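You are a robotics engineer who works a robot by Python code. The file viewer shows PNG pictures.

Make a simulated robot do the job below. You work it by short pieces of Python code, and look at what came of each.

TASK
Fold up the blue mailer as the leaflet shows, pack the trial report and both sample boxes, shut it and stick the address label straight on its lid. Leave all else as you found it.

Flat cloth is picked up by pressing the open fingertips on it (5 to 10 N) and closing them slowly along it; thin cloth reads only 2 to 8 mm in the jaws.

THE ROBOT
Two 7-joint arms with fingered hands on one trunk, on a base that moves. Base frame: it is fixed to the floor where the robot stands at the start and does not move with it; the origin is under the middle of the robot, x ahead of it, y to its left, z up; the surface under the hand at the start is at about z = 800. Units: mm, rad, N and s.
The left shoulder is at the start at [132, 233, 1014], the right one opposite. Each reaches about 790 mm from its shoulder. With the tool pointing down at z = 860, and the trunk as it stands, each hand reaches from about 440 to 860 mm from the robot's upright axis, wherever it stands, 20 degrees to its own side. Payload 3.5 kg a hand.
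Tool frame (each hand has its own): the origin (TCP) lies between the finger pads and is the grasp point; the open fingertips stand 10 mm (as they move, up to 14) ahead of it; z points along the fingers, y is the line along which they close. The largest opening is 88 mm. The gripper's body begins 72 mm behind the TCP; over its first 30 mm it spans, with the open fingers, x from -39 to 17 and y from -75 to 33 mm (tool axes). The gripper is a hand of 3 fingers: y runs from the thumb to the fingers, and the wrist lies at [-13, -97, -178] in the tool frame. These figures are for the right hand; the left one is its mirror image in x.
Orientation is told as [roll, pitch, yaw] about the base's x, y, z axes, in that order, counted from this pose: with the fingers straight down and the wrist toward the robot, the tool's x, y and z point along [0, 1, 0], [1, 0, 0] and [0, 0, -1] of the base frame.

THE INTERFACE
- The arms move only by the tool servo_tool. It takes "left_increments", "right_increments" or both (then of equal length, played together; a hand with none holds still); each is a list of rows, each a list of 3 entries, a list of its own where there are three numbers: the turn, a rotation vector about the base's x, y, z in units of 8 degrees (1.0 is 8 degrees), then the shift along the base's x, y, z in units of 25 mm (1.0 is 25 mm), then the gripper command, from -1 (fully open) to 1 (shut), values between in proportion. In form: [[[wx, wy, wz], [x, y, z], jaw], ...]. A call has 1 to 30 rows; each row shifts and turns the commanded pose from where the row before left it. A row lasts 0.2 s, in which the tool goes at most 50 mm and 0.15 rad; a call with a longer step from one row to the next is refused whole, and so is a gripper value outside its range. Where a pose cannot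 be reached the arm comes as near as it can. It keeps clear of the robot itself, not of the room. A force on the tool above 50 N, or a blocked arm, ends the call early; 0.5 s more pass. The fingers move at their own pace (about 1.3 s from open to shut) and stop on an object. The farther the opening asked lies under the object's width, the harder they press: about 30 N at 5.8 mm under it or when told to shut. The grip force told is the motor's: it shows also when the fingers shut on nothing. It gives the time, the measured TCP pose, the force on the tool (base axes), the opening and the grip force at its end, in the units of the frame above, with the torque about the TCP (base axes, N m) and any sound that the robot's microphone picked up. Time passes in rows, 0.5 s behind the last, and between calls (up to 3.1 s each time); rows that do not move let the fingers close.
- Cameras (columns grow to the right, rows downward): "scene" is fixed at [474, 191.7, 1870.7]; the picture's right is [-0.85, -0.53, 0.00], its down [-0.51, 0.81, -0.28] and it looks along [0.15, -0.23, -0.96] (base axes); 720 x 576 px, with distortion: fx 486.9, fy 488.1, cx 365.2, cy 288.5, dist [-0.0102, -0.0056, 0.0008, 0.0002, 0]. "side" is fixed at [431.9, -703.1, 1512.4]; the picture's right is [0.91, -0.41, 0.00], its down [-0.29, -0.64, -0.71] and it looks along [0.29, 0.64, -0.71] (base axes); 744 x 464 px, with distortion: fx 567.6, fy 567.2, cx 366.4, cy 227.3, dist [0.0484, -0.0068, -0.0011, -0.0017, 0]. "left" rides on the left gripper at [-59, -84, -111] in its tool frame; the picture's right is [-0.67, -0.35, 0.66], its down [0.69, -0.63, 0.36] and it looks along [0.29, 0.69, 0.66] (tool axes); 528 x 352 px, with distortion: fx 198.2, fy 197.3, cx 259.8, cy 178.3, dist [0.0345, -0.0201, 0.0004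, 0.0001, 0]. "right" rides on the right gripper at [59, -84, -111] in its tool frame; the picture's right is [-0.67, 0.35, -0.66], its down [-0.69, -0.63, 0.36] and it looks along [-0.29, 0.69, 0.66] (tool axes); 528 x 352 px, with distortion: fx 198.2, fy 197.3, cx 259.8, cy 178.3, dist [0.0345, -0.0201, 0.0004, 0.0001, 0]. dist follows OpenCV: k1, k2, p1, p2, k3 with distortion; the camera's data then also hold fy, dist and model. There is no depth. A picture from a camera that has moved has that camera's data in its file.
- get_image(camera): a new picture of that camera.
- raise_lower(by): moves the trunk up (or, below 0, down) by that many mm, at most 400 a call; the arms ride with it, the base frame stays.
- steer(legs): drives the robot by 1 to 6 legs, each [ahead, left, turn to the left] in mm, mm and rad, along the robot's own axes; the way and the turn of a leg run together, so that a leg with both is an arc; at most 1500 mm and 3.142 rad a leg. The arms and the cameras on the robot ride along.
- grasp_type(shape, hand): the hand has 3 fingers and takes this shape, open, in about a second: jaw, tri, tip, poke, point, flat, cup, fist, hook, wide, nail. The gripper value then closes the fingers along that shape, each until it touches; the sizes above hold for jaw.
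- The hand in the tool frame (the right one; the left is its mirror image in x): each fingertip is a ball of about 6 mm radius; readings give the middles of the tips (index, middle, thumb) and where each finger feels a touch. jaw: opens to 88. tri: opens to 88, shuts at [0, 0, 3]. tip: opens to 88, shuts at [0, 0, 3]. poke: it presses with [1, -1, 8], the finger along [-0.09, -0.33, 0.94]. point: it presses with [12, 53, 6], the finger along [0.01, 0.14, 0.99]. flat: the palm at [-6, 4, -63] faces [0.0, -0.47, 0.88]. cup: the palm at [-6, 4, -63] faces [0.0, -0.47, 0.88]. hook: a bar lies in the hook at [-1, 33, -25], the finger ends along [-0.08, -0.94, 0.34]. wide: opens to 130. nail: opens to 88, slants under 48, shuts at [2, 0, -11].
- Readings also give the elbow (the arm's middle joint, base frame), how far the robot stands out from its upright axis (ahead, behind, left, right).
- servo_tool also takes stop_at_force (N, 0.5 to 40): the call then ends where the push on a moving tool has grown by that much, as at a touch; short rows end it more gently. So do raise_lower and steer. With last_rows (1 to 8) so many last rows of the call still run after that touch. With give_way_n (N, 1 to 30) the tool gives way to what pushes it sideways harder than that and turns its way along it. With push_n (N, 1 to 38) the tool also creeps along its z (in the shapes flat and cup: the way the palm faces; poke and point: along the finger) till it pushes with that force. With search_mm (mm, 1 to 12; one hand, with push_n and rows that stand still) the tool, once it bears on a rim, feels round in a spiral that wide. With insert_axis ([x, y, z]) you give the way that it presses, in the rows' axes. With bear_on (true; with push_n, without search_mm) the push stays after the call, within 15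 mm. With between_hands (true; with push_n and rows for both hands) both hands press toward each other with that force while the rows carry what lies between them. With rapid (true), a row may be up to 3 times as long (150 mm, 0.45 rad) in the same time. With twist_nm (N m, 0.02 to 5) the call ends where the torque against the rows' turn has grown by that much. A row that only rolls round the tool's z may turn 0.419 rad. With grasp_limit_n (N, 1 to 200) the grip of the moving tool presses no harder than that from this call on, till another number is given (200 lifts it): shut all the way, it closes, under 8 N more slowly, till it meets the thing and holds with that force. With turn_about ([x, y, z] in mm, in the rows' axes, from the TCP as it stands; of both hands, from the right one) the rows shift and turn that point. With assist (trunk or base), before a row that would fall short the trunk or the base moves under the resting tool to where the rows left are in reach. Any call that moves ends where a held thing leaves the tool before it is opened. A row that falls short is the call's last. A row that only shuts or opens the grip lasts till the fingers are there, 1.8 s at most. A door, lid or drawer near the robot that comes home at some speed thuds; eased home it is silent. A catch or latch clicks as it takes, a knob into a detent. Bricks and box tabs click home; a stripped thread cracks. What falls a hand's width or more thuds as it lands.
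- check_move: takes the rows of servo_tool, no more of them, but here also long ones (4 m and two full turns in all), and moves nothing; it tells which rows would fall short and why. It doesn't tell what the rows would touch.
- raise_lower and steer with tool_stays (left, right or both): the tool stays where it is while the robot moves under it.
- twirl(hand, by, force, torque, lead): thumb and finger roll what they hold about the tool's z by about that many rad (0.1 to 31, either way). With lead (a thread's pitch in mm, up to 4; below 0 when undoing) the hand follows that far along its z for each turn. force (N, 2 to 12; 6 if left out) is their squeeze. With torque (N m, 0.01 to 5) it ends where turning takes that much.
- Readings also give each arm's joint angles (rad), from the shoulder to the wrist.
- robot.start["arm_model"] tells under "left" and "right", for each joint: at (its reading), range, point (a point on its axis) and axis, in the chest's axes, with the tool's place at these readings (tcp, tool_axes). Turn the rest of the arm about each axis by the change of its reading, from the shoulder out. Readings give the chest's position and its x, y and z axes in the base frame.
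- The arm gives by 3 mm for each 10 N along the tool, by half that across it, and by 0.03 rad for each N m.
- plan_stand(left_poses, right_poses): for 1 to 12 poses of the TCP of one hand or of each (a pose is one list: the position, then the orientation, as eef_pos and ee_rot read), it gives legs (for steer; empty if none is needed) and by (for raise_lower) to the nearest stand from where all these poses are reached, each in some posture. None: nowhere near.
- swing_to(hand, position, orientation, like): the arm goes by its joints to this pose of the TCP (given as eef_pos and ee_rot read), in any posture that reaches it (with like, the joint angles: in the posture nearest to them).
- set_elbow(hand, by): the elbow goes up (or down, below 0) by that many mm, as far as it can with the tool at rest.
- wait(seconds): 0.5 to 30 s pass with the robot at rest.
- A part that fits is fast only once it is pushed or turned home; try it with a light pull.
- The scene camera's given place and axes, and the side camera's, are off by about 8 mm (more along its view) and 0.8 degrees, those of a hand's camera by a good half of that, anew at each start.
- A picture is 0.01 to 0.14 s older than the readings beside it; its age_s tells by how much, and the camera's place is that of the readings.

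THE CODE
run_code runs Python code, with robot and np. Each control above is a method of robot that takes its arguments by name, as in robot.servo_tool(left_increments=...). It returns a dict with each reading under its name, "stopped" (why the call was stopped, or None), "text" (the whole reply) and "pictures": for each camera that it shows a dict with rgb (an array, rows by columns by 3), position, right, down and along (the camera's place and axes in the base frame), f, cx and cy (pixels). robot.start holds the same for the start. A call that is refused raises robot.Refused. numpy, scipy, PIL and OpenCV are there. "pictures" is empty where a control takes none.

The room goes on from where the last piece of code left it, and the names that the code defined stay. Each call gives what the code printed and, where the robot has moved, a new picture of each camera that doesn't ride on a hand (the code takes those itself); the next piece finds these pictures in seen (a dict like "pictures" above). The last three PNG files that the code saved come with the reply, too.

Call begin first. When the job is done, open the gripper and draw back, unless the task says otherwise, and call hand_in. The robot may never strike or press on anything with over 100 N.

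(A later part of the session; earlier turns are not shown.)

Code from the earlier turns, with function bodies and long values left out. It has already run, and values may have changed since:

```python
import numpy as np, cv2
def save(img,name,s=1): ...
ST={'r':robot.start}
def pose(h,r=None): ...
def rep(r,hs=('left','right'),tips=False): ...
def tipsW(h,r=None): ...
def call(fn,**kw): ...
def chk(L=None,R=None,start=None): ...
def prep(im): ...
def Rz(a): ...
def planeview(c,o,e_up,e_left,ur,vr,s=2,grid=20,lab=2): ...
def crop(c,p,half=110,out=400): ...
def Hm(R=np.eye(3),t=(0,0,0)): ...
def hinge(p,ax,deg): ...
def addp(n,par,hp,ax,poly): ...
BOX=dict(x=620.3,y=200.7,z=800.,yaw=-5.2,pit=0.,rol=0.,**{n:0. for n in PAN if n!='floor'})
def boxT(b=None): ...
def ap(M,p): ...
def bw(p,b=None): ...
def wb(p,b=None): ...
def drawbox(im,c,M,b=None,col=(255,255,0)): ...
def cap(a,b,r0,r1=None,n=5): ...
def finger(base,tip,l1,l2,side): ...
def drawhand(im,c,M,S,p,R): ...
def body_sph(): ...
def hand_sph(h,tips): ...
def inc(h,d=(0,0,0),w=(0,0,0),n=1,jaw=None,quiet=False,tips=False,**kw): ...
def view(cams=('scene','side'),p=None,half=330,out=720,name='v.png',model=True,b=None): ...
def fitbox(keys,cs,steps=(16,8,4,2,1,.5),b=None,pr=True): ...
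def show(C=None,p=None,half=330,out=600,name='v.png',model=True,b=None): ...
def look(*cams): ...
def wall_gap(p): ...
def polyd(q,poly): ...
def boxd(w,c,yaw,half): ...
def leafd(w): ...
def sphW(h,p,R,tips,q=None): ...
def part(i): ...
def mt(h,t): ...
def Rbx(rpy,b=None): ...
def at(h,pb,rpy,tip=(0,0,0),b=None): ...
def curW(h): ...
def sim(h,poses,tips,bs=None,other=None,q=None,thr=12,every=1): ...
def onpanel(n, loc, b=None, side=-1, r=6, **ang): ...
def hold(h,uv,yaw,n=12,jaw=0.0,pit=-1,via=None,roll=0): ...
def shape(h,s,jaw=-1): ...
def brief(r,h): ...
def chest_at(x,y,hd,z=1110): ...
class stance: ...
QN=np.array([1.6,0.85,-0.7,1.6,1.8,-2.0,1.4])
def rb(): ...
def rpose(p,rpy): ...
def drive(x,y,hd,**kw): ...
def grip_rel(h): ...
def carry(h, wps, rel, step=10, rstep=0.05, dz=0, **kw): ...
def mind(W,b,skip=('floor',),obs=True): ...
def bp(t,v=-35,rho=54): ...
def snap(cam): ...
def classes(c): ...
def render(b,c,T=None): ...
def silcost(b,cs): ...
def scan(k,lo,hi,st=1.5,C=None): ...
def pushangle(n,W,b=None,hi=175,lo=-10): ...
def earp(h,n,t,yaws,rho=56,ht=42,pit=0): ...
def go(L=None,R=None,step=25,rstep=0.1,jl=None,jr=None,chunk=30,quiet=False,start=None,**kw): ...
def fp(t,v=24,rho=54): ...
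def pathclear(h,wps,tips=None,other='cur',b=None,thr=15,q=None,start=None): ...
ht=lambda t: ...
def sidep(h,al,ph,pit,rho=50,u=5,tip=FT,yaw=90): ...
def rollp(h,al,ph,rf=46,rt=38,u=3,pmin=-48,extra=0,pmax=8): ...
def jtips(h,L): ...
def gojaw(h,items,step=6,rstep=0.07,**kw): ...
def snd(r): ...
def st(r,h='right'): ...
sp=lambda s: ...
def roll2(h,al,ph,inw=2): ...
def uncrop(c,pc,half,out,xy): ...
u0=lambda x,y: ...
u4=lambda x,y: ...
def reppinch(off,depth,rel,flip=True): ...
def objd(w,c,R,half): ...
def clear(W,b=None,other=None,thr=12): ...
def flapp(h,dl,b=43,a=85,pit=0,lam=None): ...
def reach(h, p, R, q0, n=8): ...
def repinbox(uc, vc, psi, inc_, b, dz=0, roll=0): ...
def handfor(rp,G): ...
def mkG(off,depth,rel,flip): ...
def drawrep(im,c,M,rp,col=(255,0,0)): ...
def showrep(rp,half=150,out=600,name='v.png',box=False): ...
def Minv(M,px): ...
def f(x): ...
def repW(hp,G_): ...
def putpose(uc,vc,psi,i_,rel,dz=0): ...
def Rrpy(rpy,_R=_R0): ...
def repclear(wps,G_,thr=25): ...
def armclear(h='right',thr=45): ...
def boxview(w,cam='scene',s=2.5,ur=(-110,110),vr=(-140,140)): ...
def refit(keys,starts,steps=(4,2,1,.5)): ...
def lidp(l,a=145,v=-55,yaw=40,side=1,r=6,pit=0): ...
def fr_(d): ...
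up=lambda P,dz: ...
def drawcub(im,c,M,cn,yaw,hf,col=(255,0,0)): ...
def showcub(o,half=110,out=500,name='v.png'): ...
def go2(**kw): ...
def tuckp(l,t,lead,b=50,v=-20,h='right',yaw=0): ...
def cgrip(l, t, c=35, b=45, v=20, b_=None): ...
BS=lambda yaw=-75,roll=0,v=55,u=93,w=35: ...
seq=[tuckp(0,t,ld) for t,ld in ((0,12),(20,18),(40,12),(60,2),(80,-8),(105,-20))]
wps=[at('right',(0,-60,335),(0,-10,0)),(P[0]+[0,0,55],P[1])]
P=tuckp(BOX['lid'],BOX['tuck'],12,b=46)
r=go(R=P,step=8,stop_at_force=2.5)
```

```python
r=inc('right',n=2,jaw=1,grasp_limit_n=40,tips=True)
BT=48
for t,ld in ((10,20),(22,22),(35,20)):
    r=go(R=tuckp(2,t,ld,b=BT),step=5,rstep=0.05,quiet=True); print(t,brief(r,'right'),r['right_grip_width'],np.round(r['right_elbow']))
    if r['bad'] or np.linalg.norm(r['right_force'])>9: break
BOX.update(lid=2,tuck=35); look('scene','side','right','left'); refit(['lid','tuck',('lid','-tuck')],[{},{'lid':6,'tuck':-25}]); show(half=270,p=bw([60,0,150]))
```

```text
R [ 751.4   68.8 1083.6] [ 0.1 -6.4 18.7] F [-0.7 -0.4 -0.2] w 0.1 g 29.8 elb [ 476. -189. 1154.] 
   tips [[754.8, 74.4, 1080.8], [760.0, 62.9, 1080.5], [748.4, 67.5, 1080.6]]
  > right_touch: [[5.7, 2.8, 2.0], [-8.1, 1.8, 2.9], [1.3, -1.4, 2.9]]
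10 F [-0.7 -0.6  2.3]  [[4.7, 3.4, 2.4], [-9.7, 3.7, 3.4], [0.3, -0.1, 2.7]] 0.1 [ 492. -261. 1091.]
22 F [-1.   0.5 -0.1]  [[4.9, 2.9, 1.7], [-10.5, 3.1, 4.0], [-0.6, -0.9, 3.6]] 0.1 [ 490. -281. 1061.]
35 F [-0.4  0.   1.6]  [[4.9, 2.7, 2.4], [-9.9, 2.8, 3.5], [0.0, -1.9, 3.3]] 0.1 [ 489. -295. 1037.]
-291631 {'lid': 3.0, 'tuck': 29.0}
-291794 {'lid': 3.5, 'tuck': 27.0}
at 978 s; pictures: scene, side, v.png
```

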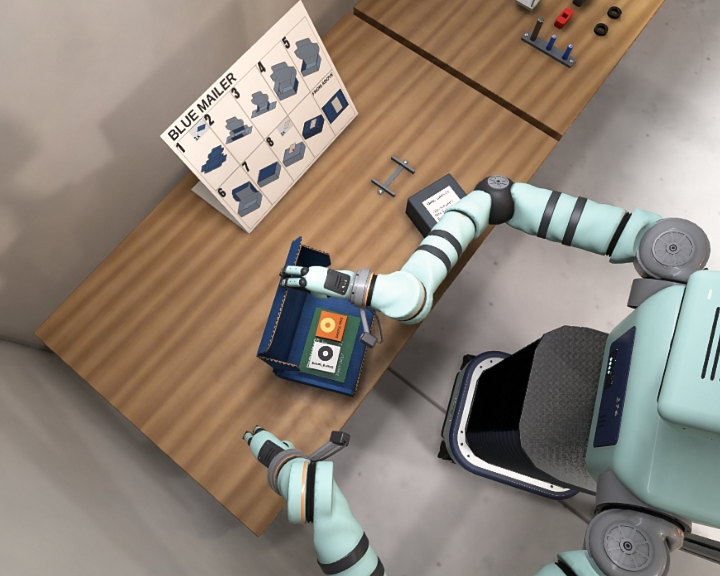

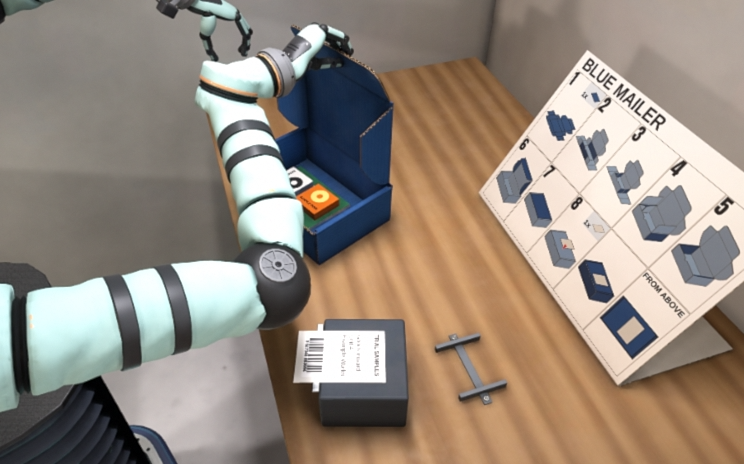

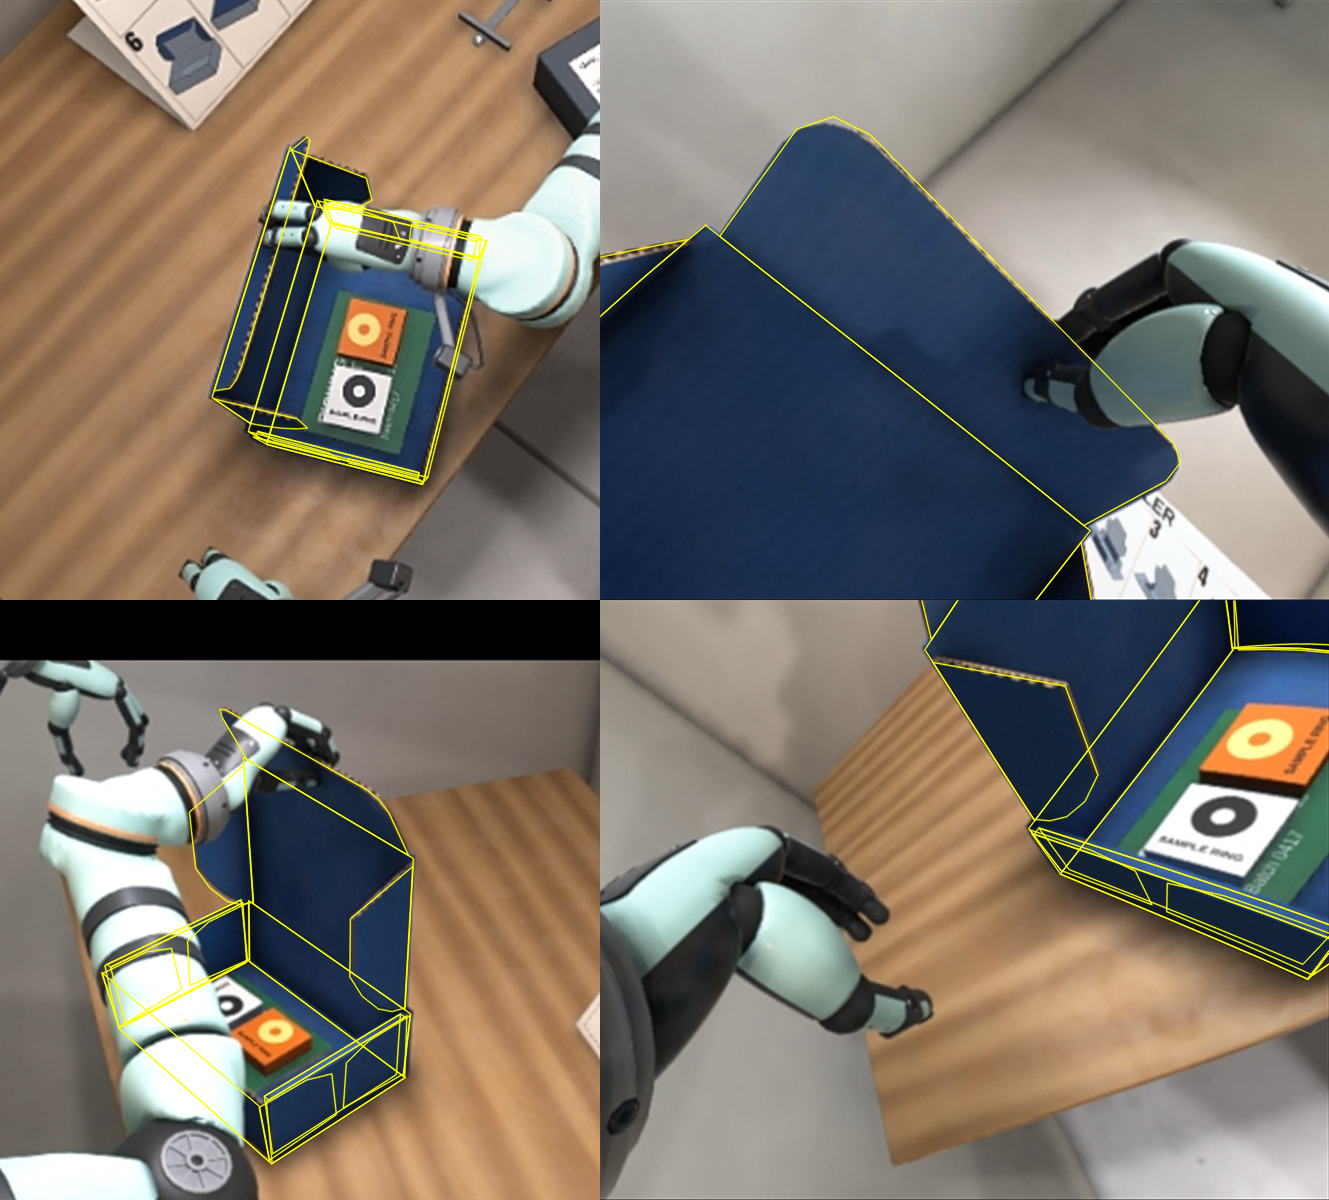

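```python
r=call('set_elbow',hand='right',by=70); rep(r,('right',))
for t,ld in ((50,14),(65,6),(80,-2),(92,-8),(102,-14)):
    r=go(R=tuckp(2,t,ld,b=BT),step=5,rstep=0.05,quiet=True); BOX.update(lid=2,tuck=t); print(t,brief(r,'right'),r['right_grip_width'],np.round(r['right_elbow']),armclear(thr=25))
    if r['bad'] or np.linalg.norm(r['right_force'])>12: break
look('scene','side','right','left'); refit(['lid','tuck',('lid','-tuck')],[{},{'lid':3,'tuck':-10}]); show(half=270,p=bw([60,0,150]))
```

```text
R [ 715.9   57.1 1077.4] [  0.1 -52.5  18.5] F [-1.   0.1  1.3] w 0.1 g 30.1 elb [ 500. -305. 1105.] 
  > right_touch: [[4.8, 2.8, 2.0], [-10.1, 2.9, 3.3], [0.2, -0.6, 4.7]]
50 F [-1.3  2.9  8.8]  [[4.8, 3.4, 1.8], [-8.9, 3.5, 2.7], [-0.1, 0.0, 2.3]] 0.1 [ 496. -314. 1088.] {'tuck': 'thumb-4'}
65 F [-1.3  3.3  7. ]  [[5.1, 2.3, 2.7], [-9.5, 3.0, 2.4], [0.1, -0.6, 2.9]] 0.1 [ 495. -311. 1065.] {'tuck': 'thumb-5'}
80 F [-0.4  5.2  5.6]  [[4.9, 1.9, 4.0], [-10.7, 2.6, 2.8], [0.9, -1.2, 2.4]] 0.1 [ 489. -313. 1047.] {'tuck': 'idx-3'}
92 F [-1.2  3.3  6. ]  [[4.7, 2.4, 2.8], [-9.3, 2.1, 3.3], [1.3, -0.7, 2.0]] 0.1 [ 484. -304. 1030.] {'tuck': 'thumb-4'}
102 F [-0.6 -0.6  7.9]  [[5.4, 1.8, 3.1], [-10.2, 1.9, 5.3], [0.7, -0.8, 1.6]] 0.1 [ 481. -302. 1024.] {'tuck': 'thumb-5'}
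-201557 {'lid': 1.5, 'tuck': 99.5}
-201557 {'lid': 1.5, 'tuck': 99.5}
at 984 s; pictures: scene, side, v.png
```

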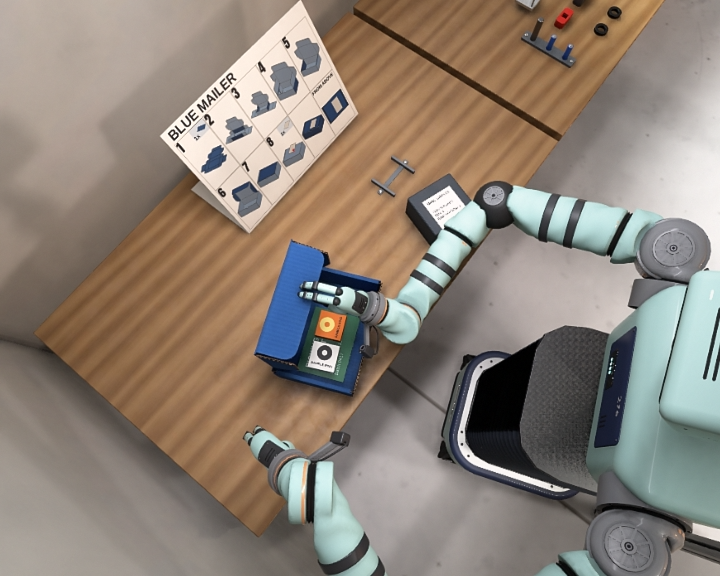

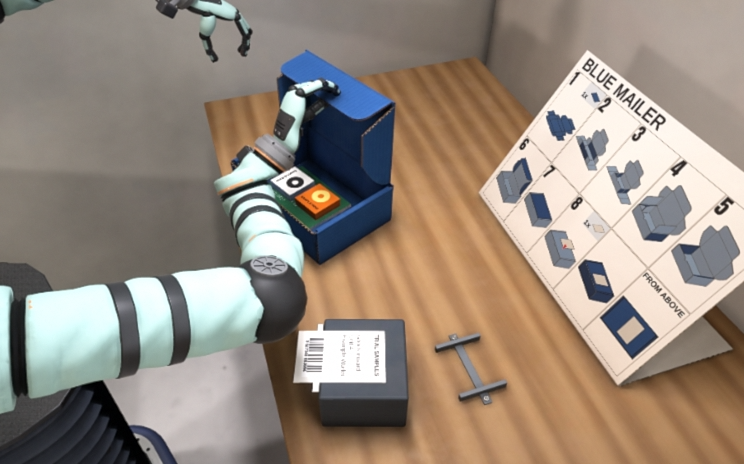

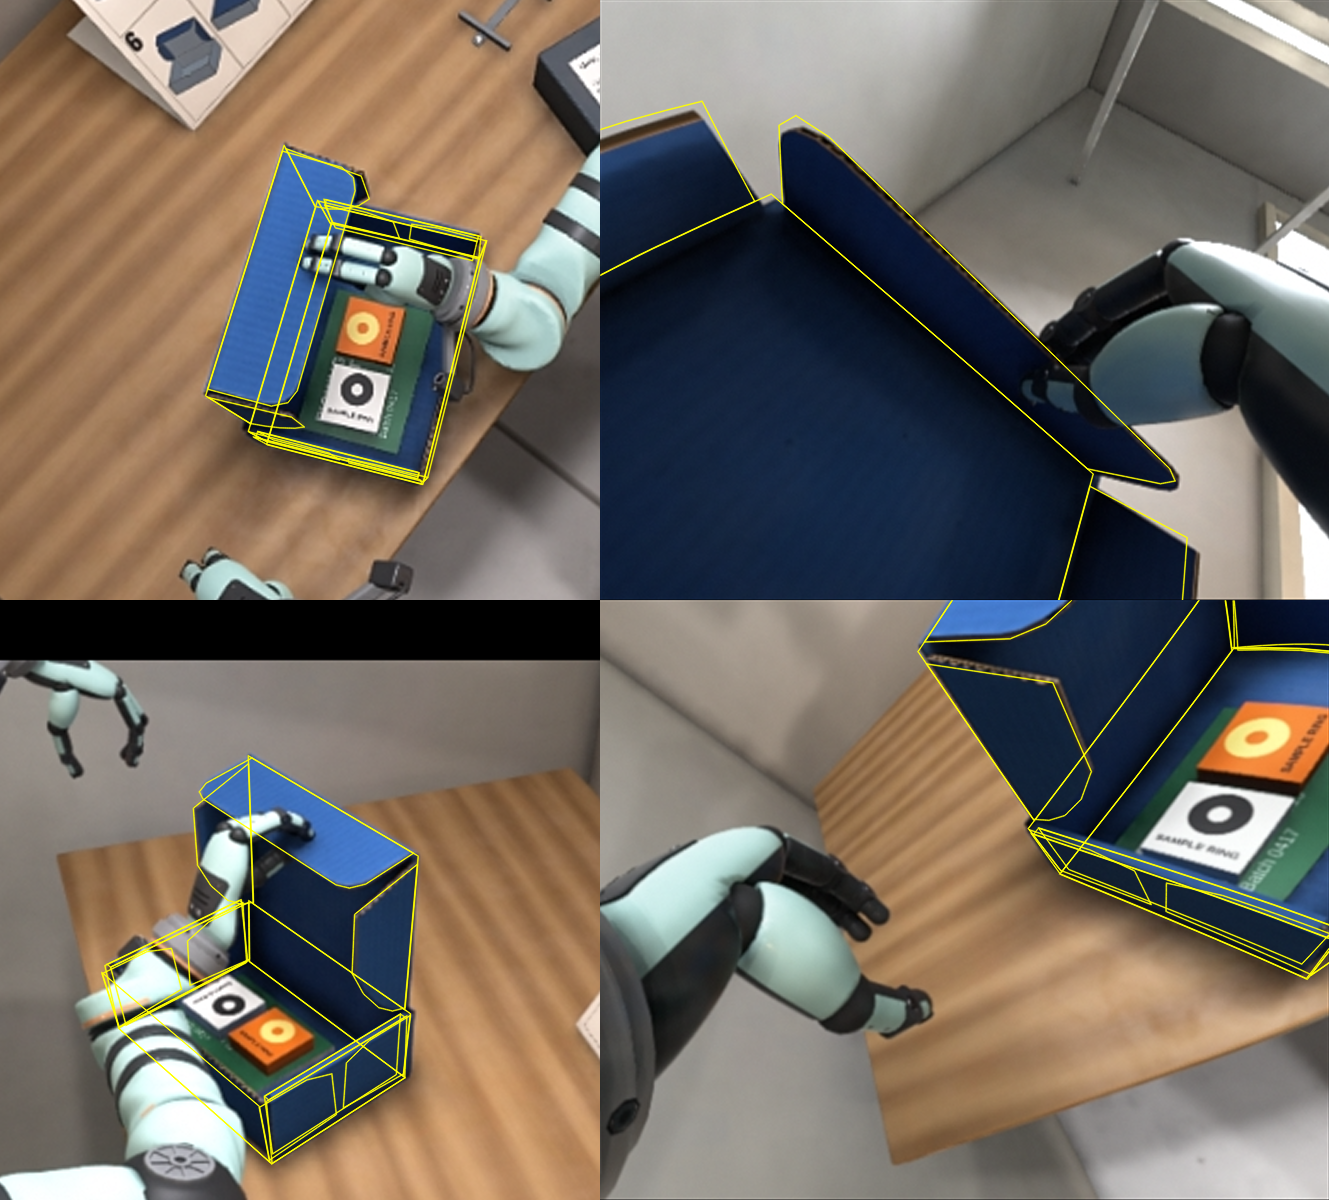

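```python
r=go(R=[tuckp(2,t,ld,b=BT) for t,ld in ((88,-8),(72,-4))],step=5,rstep=0.05,quiet=True); print(brief(r,'right'))
r=inc('right',n=2,jaw=0.0,quiet=True); print(brief(r,'right'))
p,R=pose('right'); r=go2(R=(p-R[:,2]*55,R),step=10)
BOX.update(tuck=66); look('scene','side','right','left'); refit(['x','y','yaw','lid','tuck','B'],[{},{'du':4}]); show(half=270,p=bw([60,0,150]))
```

```text
F [-0.2  1.1  3.2]  [[4.9, 0.9, 3.0], [-10.6, 1.0, 4.5], [0.6, -1.9, 2.7]]
F [0.3 0.1 0.1] 
R [ 652.1   32.4 1071.9] [ -0.1 -64.9  18.7] F [ 0.3  0.7 -0.7] w 44.6 g 0.1 elb [ 491. -331. 1061.] 
-261241 {'x': 652.3, 'y': 52.5, 'yaw': 18.4, 'lid': 1.5, 'tuck': 64.5, 'B': 85.5}
-261274 {'x': 652.6, 'y': 52.3, 'yaw': 18.5, 'lid': 1.5, 'tuck': 64.5, 'B': 85.5}
at 989 s; pictures: scene, side, v.png
```

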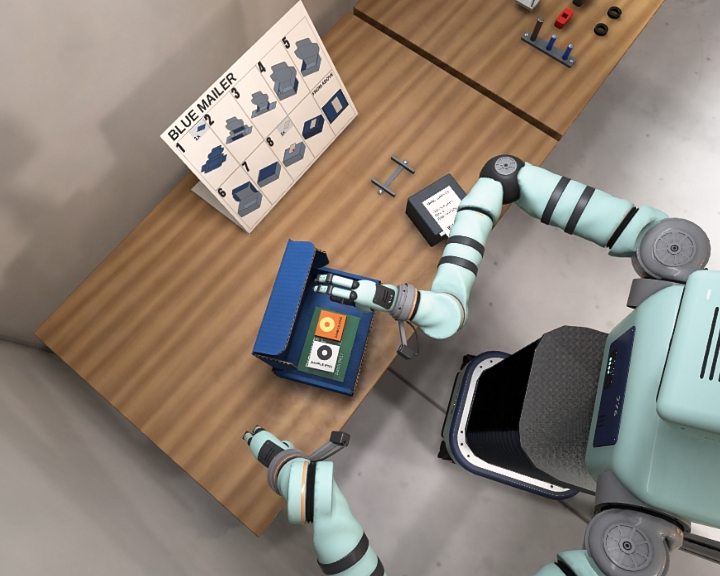

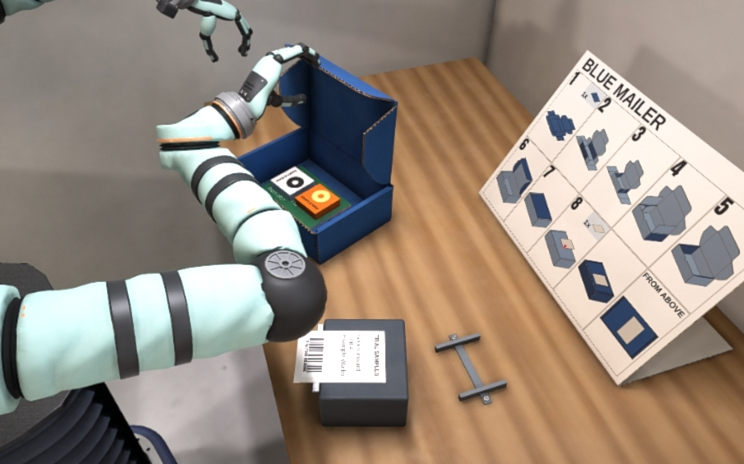

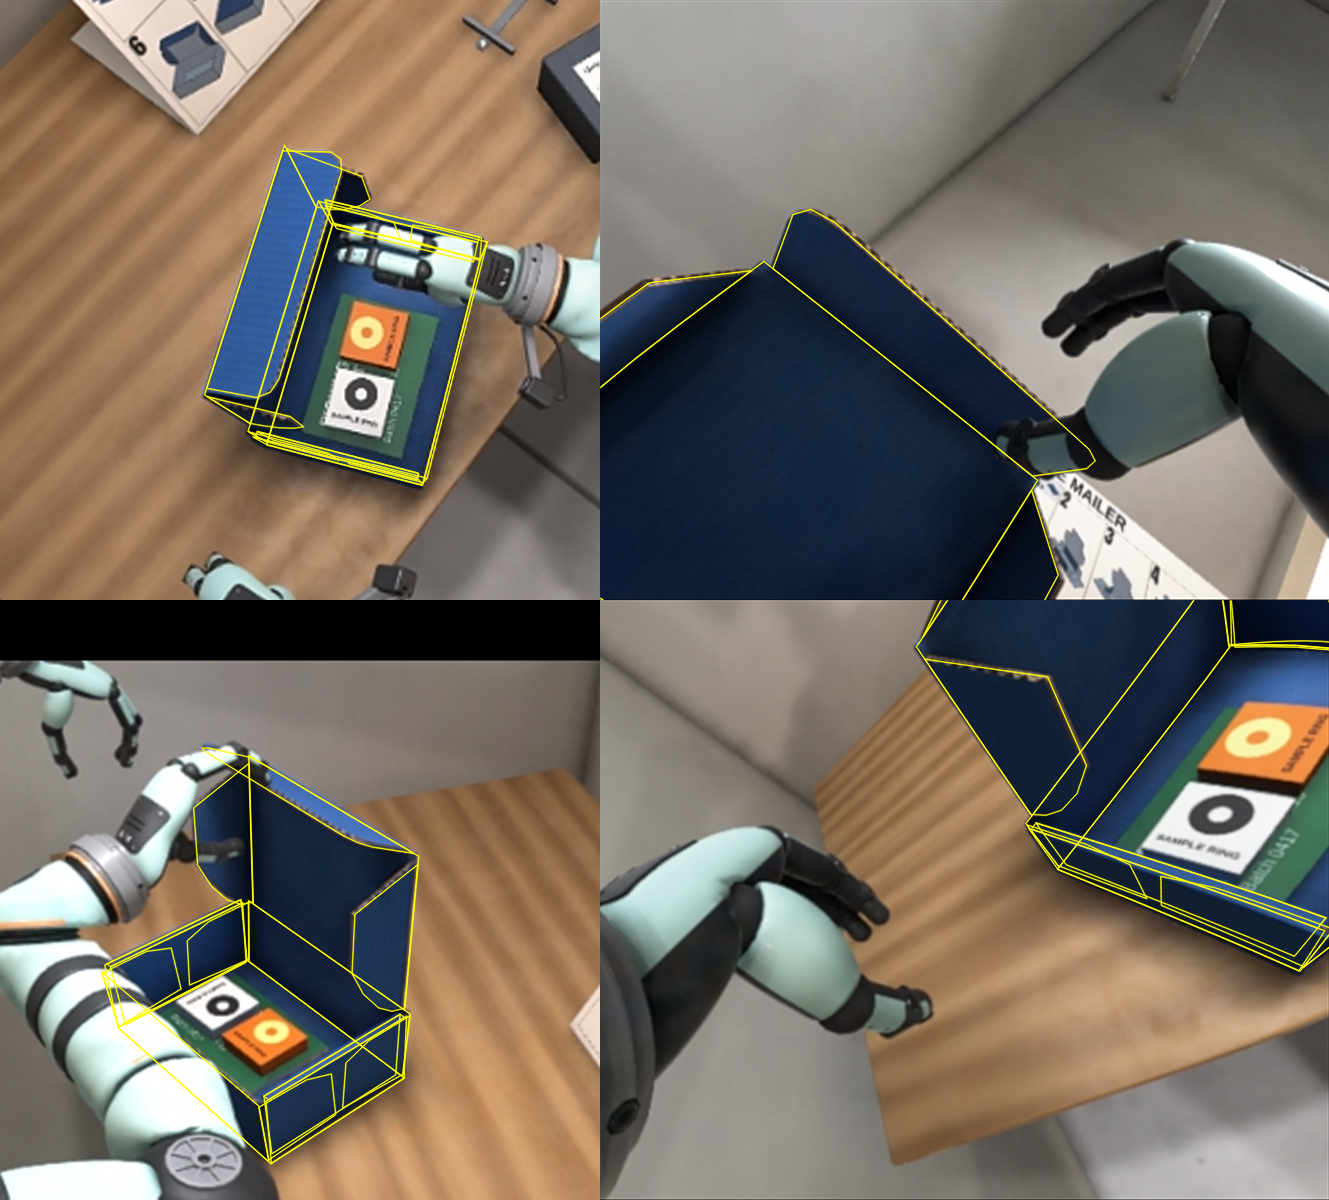

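```python
VV=-5
def lidpull(l,c,pit,L=100,v=None):
    v=VV if v is None else v
    return at('right',onpanel('lid',(313.5-c,v),lid=l),(0,pit,0),(-2,L/2,2.8))
T100=jtips('right',100)
for l,c,pit in [(-6,15,0),(-6,15,10),(-6,15,20),(1.5,15,0),(1.5,15,10),(1.5,15,20),(1.5,22,20),(15,18,15),(25,22,15),(35,30,12),(45,40,8),(52,50,2),(56,55,-3)]:
    P=lidpull(l,c,pit); b=dict(BOX,lid=max(l,1.5)); print(l,c,pit,wb(P[0]).round(),clear(sphW('right',*P,T100),b,None,14))
for l,t in ((52,66),(56,75),(60,86),(63,95),(66,100),(70,101),(74,101)):
    P,L,pit=cgrip(l,t,c=58,b=45,v=VV); print(l,t,wb(P[0]).round(),round(L),round(pit),'tip',onpanel('tuck',(382.5,0),side=0,r=0,lid=l,tuck=t).round(),clear(sphW('right',*P,jtips('right',L)),dict(BOX,lid=l,tuck=t),None,14))
```

```text
-6 15 0 [ 70.  -3. 218.] {'tuck': 'thumb-7'}
-6 15 10 [ 71.  -3. 226.] {'tuck': 'thumb-5'}
-6 15 20 [ 74.  -3. 235.] {'tuck': 'thumb-7'}
1.5 15 0 [ 52.  -3. 221.] {'lid': 'idx-1', 'tuck': 'idx-1'}
1.5 15 10 [ 53.  -3. 230.] {'lid': 'idx-0', 'tuck': 'idx2'}
1.5 15 20 [ 56.  -3. 238.] {'lid': 'idx-0', 'tuck': 'idx4'}
1.5 22 20 [ 55.  -3. 231.] {'lid': 'idx-0', 'tuck': 'thumb5'}
15 18 15 [ 21.  -3. 230.] {'lid': 'idx-0', 'tuck': 'thumb7'}
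25 22 15 [ -1.  -3. 221.] {'lid': 'idx-0', 'tuck': 'thumb6'}
35 30 12 [-20.  -3. 203.] {'lid': 'idx-0', 'tuck': 'thumb2'}
45 40 8 [-33.  -3. 180.] {'lid': 'mid-0', 'tuck': 'thumb-1'}
52 50 2 [-37.  -3. 159.] {'lid': 'mid-0', 'tuck': 'thumb-7'}
56 55 -3 [-39.  -3. 146.] {'lid': 'mid-0', 'tuck': 'thumb-6'}
52 66 [-27.  -5. 163.] 95 14 tip [-93.  -0. 155.] {'lid': 'mid-0', 'tuck': 'thumb1'}
56 75 [-31.  -5. 152.] 91 6 tip [-92.  -0. 133.] {'lid': 'mid-0', 'tuck': 'thumb1'}
60 86 [-34.  -5. 140.] 86 -3 tip [-86.  -0. 111.] {'lid': 'mid-0', 'tuck': 'thumb1'}
63 95 [-35.  -5. 131.] 81 -9 tip [-78.   0.  97.] {'lid': 'mid-0', 'tuck': 'thumb0'}
66 100 [-36.  -5. 123.] 78 -14 tip [-73.  -0.  86.] {'lid': 'mid-0', 'tuck': 'thumb0'}
70 101 [-38.  -5. 115.] 78 -19 tip [-73.   0.  74.] {'lid': 'mid-0', 'tuck': 'thumb0'}
74 101 [-41.  -5. 106.] 78 -23 tip [-72.  -0.  63.] {'F': 'thumb10', 'lid': 'mid-0', 'tuck': 'thumb0'}
at 989 s; pictures: none, as the robot has not moved
```

```python
P=lidpull(-3,14,15)
wps=[at('right',(-10,-15,305),(0,-40,0)),at('right',(45,-5,315),(0,5,0)),(P[0]+[0,0,45],P[1]),P]
o=pathclear('right',wps,tips=T100,thr=20); chk(R=wps)
r=inc('right',n=2,jaw=-1,quiet=True)
r=go(R=wps[:3],step=20,grasp_limit_n=40)
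r=go(R=P,step=8,stop_at_force=3); print(np.round([wb(t) for t in tipsW('right')]),brief(r,'right'))
if not r['bad']:
  for l,c,pit in ((8,16,15),(16,18,15),(22,20,15),(28,24,15),(35,30,15)):
    r=go(R=lidpull(l,c,pit),step=6,quiet=True); BOX['lid']=l; print(l,brief(r,'right'),np.round(r['right_elbow']),snd(r))
    if r['bad'] or np.linalg.norm(r['right_force'])>4: break
look('scene','side','right','left'); refit(['lid','tuck','B'],[{}]); show(half=230,p=bw([30,0,110]))
```

```text
right path: {'lid': (10, 'idx', '18/19'), 'tuck': (-1, 'thumb', '19/19')} joint (0.03, 4) IKFAIL 
right hand would fall short: row 3, 4 (row 3: the arm is stretched; short by 25.0 mm and 0.105 rad; no clear posture reaches the last pose from here; it does with the base 100.0 mm ahead and 0.0 to the left; it does with the tool turned by [0.454, -0.244, -0.105] rad about the base axes; with assist the robot looks for a place from which the rows are in reach)
right fingertips at the last pose, as now bent (base frame): [[739.0, 84.0, 1022.0], [743.0, 71.0, 1022.0], [688.0, 62.0, 1037.0]]
R [ 707.6   65.9 1096. ] [ 0.1  9.7 18.3] F [-0.1  0.1  0.1] w 87.4 g 0.1 elb [ 432. -144. 1208.] 
  > right hand out of reach, approached as far as the arm can: row 15 (row 15: the arm is stretched; short by 9.0 mm and 0.035 rad)
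R [ 708.3   65.8 1081. ] [-0.3 10.8 18.4] F [0.2 0.2 0.2] w 87.4 g 0.2 elb [ 427. -139. 1211.] 
  > right hand out of reach, approached as far as the arm can: row 3 (row 3: the arm is stretched; short by 8.0 mm and 0.017 rad)
[[105.  -0. 269.]
 [105. -14. 268.]
 [  7.  -5. 290.]] F [0.3 0.1 0.2] 
-283560 {'lid': 1.5, 'tuck': 64.5, 'B': 85.5}
at 996 s; pictures: scene, side, v.png
```

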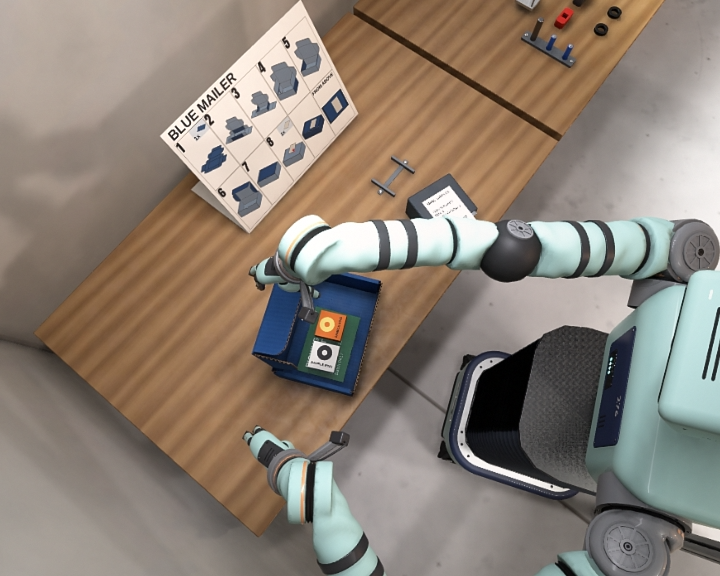

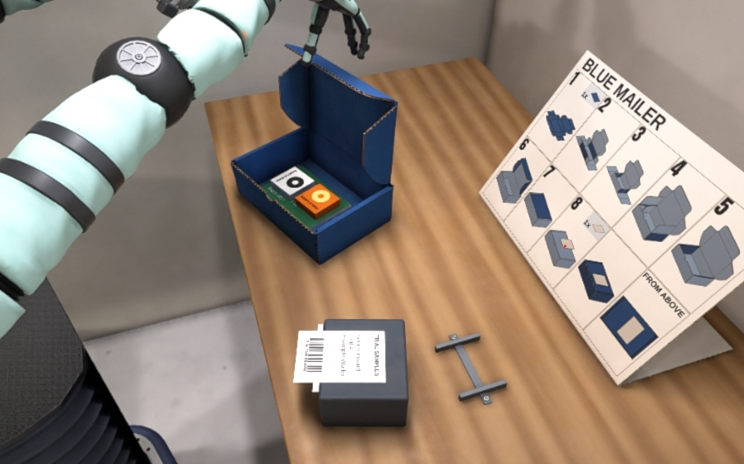

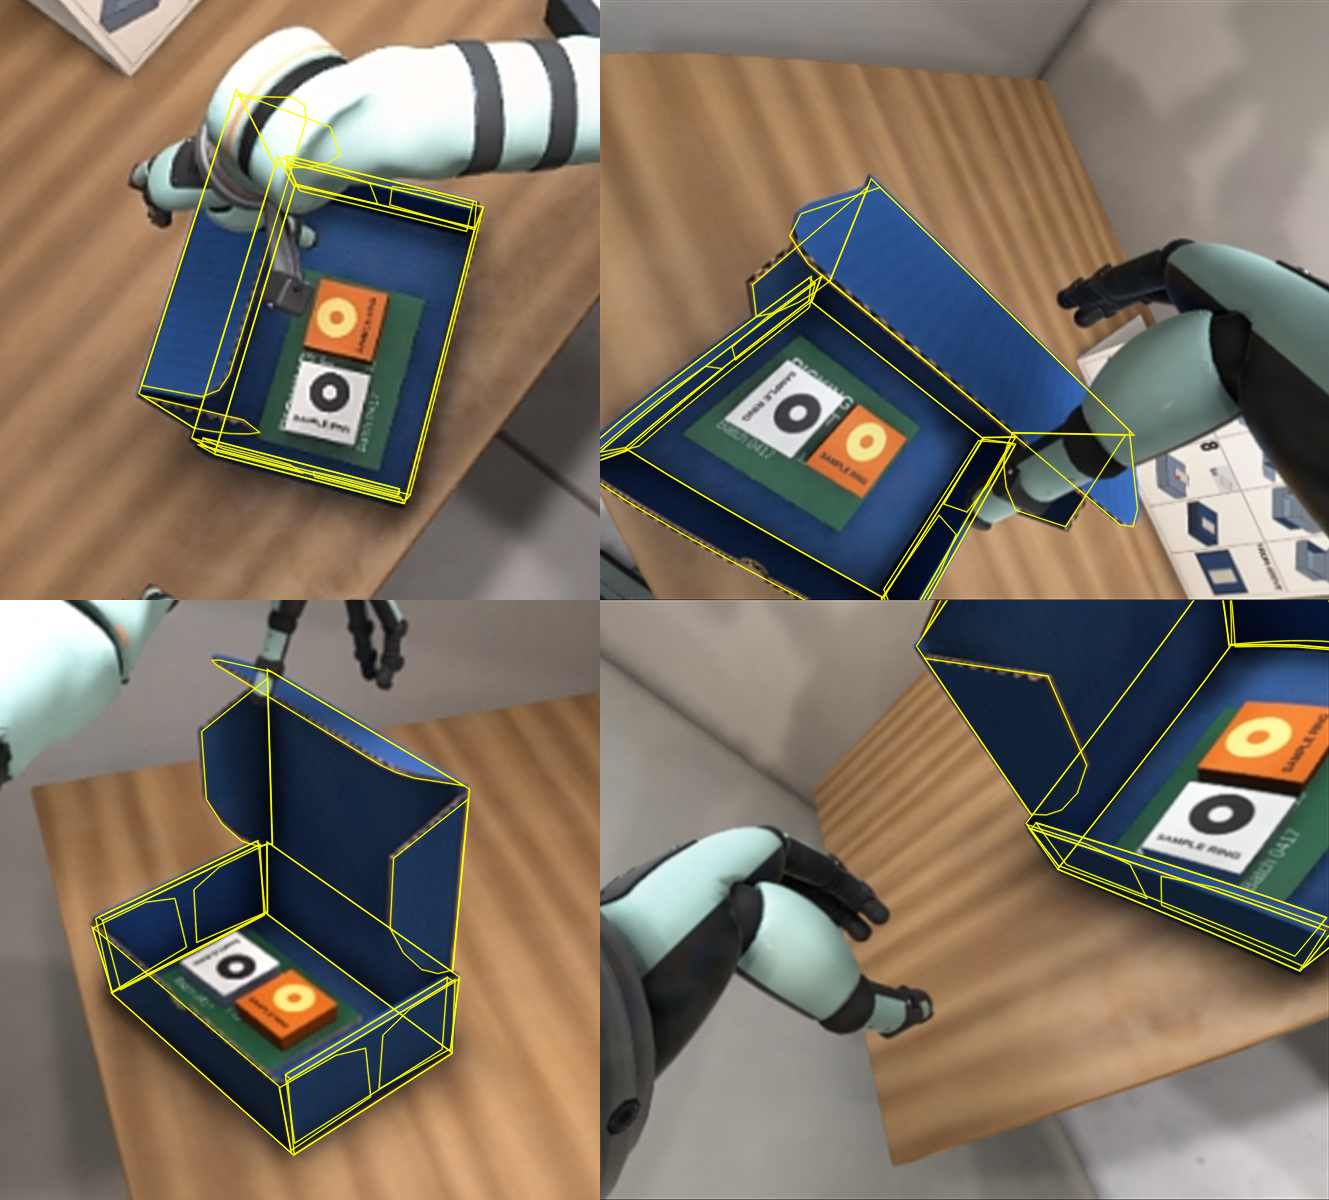

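```python
p,R=pose('right'); r=go(R=(p-Rz(BOX['yaw'])@[12,0,0]+[0,0,12],Rbx((0,5,0))),quiet=True)
r=drive(103,-99,15,tool_stays='both')
P=lidpull(-3,14,14)
res=chk(R=[(P[0]+[0,0,45],P[1]),P])
if 'every row' in res['text']:
    r=go(R=(P[0]+[0,0,45],P[1]),step=10,quiet=True)
    r=go(R=P,step=8,stop_at_force=3); print(np.round([wb(t) for t in tipsW('right')]),brief(r,'right'))
    if not r['bad']:
      for l,c,pit in ((8,16,14),(16,18,15),(22,20,15),(28,24,15),(35,30,15)):
        r=go(R=lidpull(l,c,pit),step=6,quiet=True); BOX['lid']=l; print(l,brief(r,'right'),np.round(r['right_elbow']),snd(r))
        if r['bad'] or np.linalg.norm(r['right_force'])>4: break
look('scene','side','right','left'); refit(['lid','tuck','B'],[{}]); show(half=230,p=bw([30,0,110]))
```

```text
[103.2, -101.2, 0.266] [677.0, 254.0, 548.0, 308.0]
L [589.5 289.5 999.6] [-0.2 -0.2  5. ] F [-0.8  0.8  0.7] w 39.5 g 0.0 elb [ 240.  429. 1130.] gap 128
R [ 694.3   60.9 1093.4] [ 0.1  4.9 18.4] F [-0.7  0.4 -0.3] w 87.4 g 0.1 elb [ 540. -228. 1153.] 
every row is in reach
right fingertips at the last pose, as now bent (base frame): [[758.0, 90.0, 1017.0], [764.0, 77.0, 1016.0], [668.0, 54.0, 1042.0]]
R [ 715.9   71.7 1033.3] [-0.1 13.7 18.4] F [-0.2  0.1  0.3] w 87.4 g 0.0 elb [ 531. -195. 1139.] 
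  > right_touch: [-, -, [2.3, -32.9, -28.7]]
[[113.   3. 219.]
 [114. -10. 218.]
 [ 17.  -1. 245.]] F [-0.2  0.2  0.3]  [-, -, [2.3, -32.9, -28.7]]
8 F [ 1.1 -0.5 -0.1]  [[6.2, 39.1, -10.6], -, -] [ 540. -216. 1125.] None
16 F [ 2.  -1.1  1.6]  [[5.4, 46.6, 4.3], [-8.6, 46.4, 5.2], -] [ 540. -230. 1123.] None
22 F [ 1.1 -0.1  1.2]  [[4.8, 45.2, 5.3], [-8.5, 44.7, 5.9], -] [ 542. -238. 1121.] None
28 F [2.1 0.5 0.7]  [[5.0, 45.1, 4.6], [-8.9, 46.1, 6.2], -] [ 546. -248. 1117.] None
35 F [ 0.7 -1.   2.5]  [[5.0, 46.5, 4.8], [-9.3, 46.1, 5.6], [-0.3, -42.9, -4.0]] [ 548. -255. 1109.] None
-211068 {'lid': 29.5, 'tuck': 63.0, 'B': 87.5}
at 1008 s; pictures: scene, side, v.png
```

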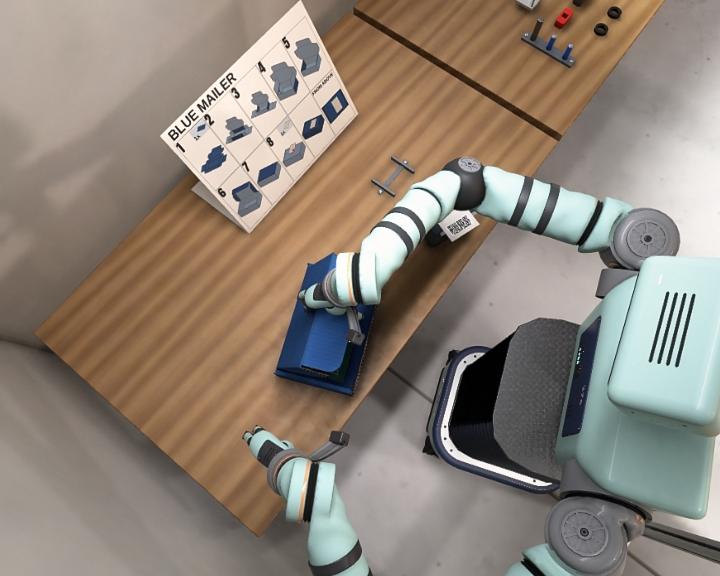

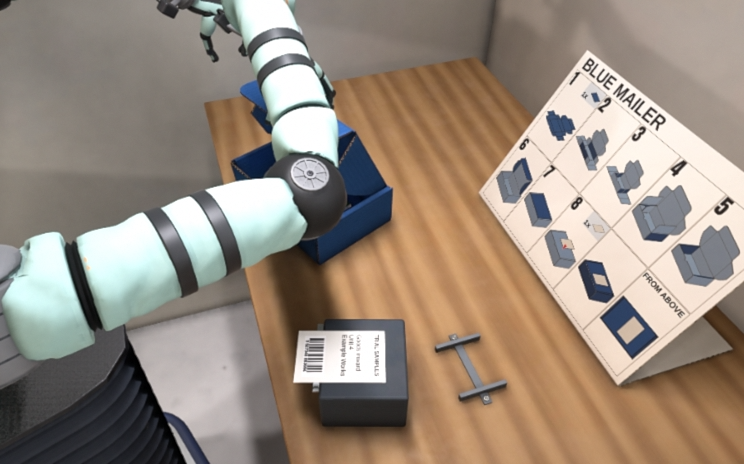

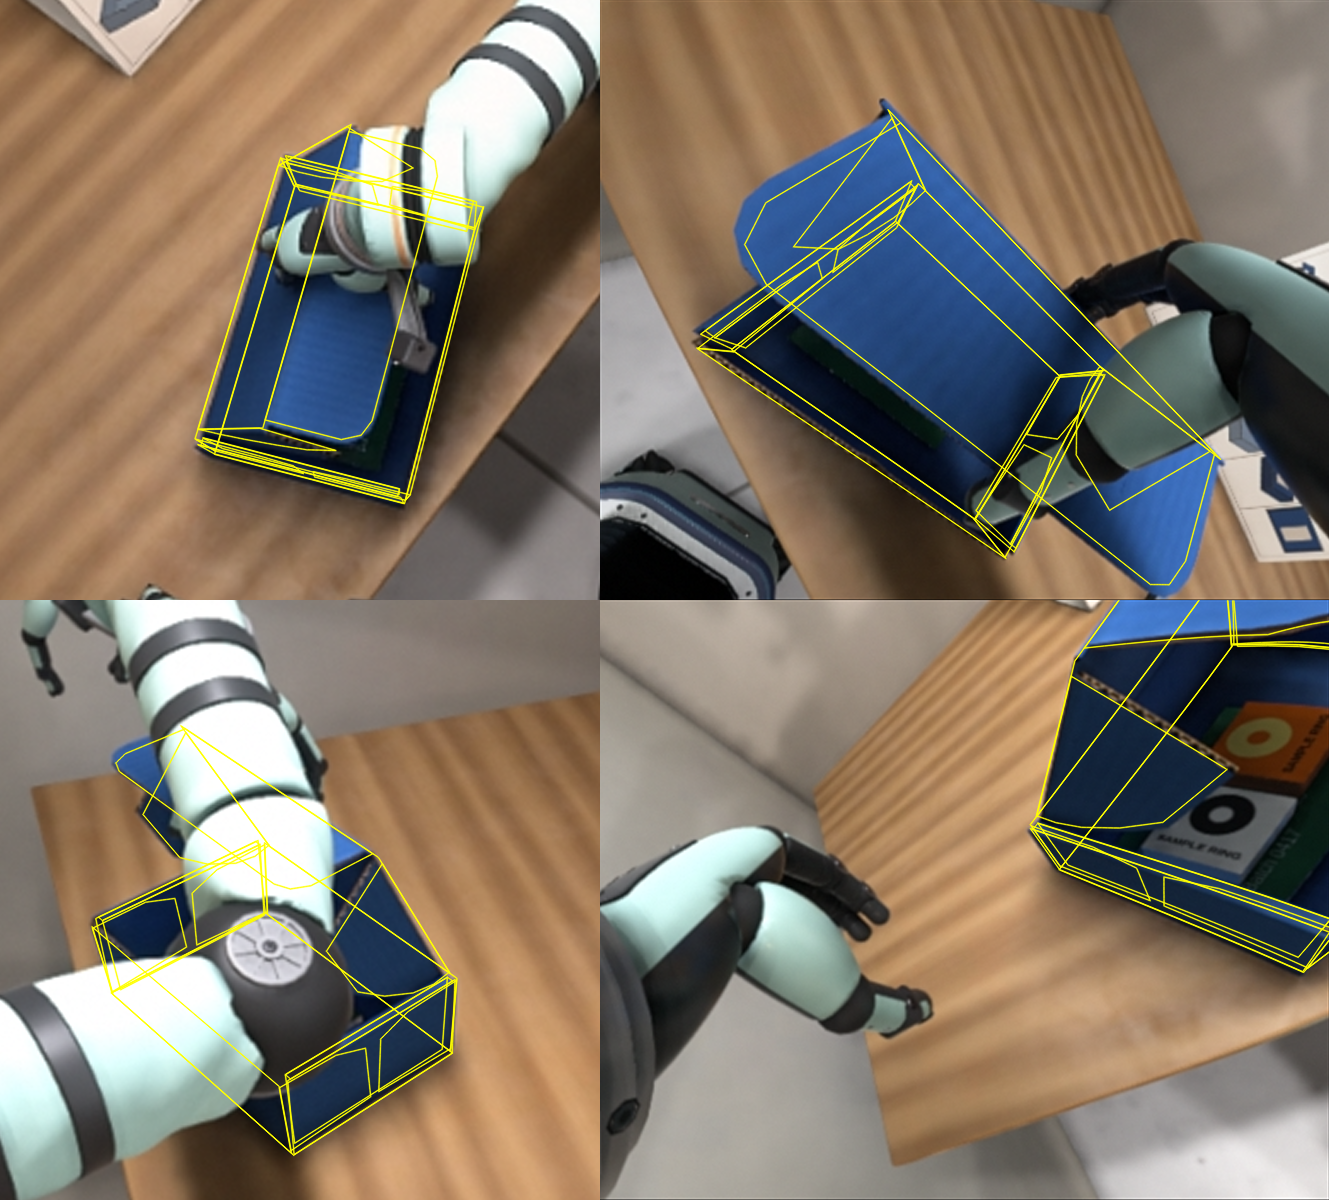

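```python
BOX.update(B=85.5)
for l,c,pit in ((40,34,16),(46,42,17)):
    r=go(R=lidpull(l,c,pit),step=5,quiet=True); BOX['lid']=l; print(l,brief(r,'right'),np.round(r['right_elbow']),snd(r))
    if r['bad'] or np.linalg.norm(r['right_force'])>5: break
look('scene','side','right','left'); refit(['x','y','yaw','lid','tuck',('B','-lid')],[{},{'B':2,'lid':-2}]); show(half=230,p=bw([30,0,110]))
ims=[crop(ST['C'][n],bw(p_),h,500)[0] for n,p_,h in (('scene',[40,112,78],70),('left',[40,112,78],90),('side',[40,-112,78],70))]
save(np.hstack(ims),'a.png')
```

```text
40 F [ 0.2 -0.1  6.7]  [[4.5, 47.3, 4.8], [-8.6, 47.7, 6.3], [1.3, -45.6, -3.1]] [ 550. -258. 1106.] None
-202878 {'x': 654.1, 'y': 53.8, 'yaw': 17.8, 'lid': 36.5, 'tuck': 50.5, 'B': 86.5}
-210146 {'x': 654.6, 'y': 53.3, 'yaw': 18.5, 'lid': 29.0, 'tuck': 59.0, 'B': 91.5}
at 1011 s; pictures: scene, side, v.png, a.png
```

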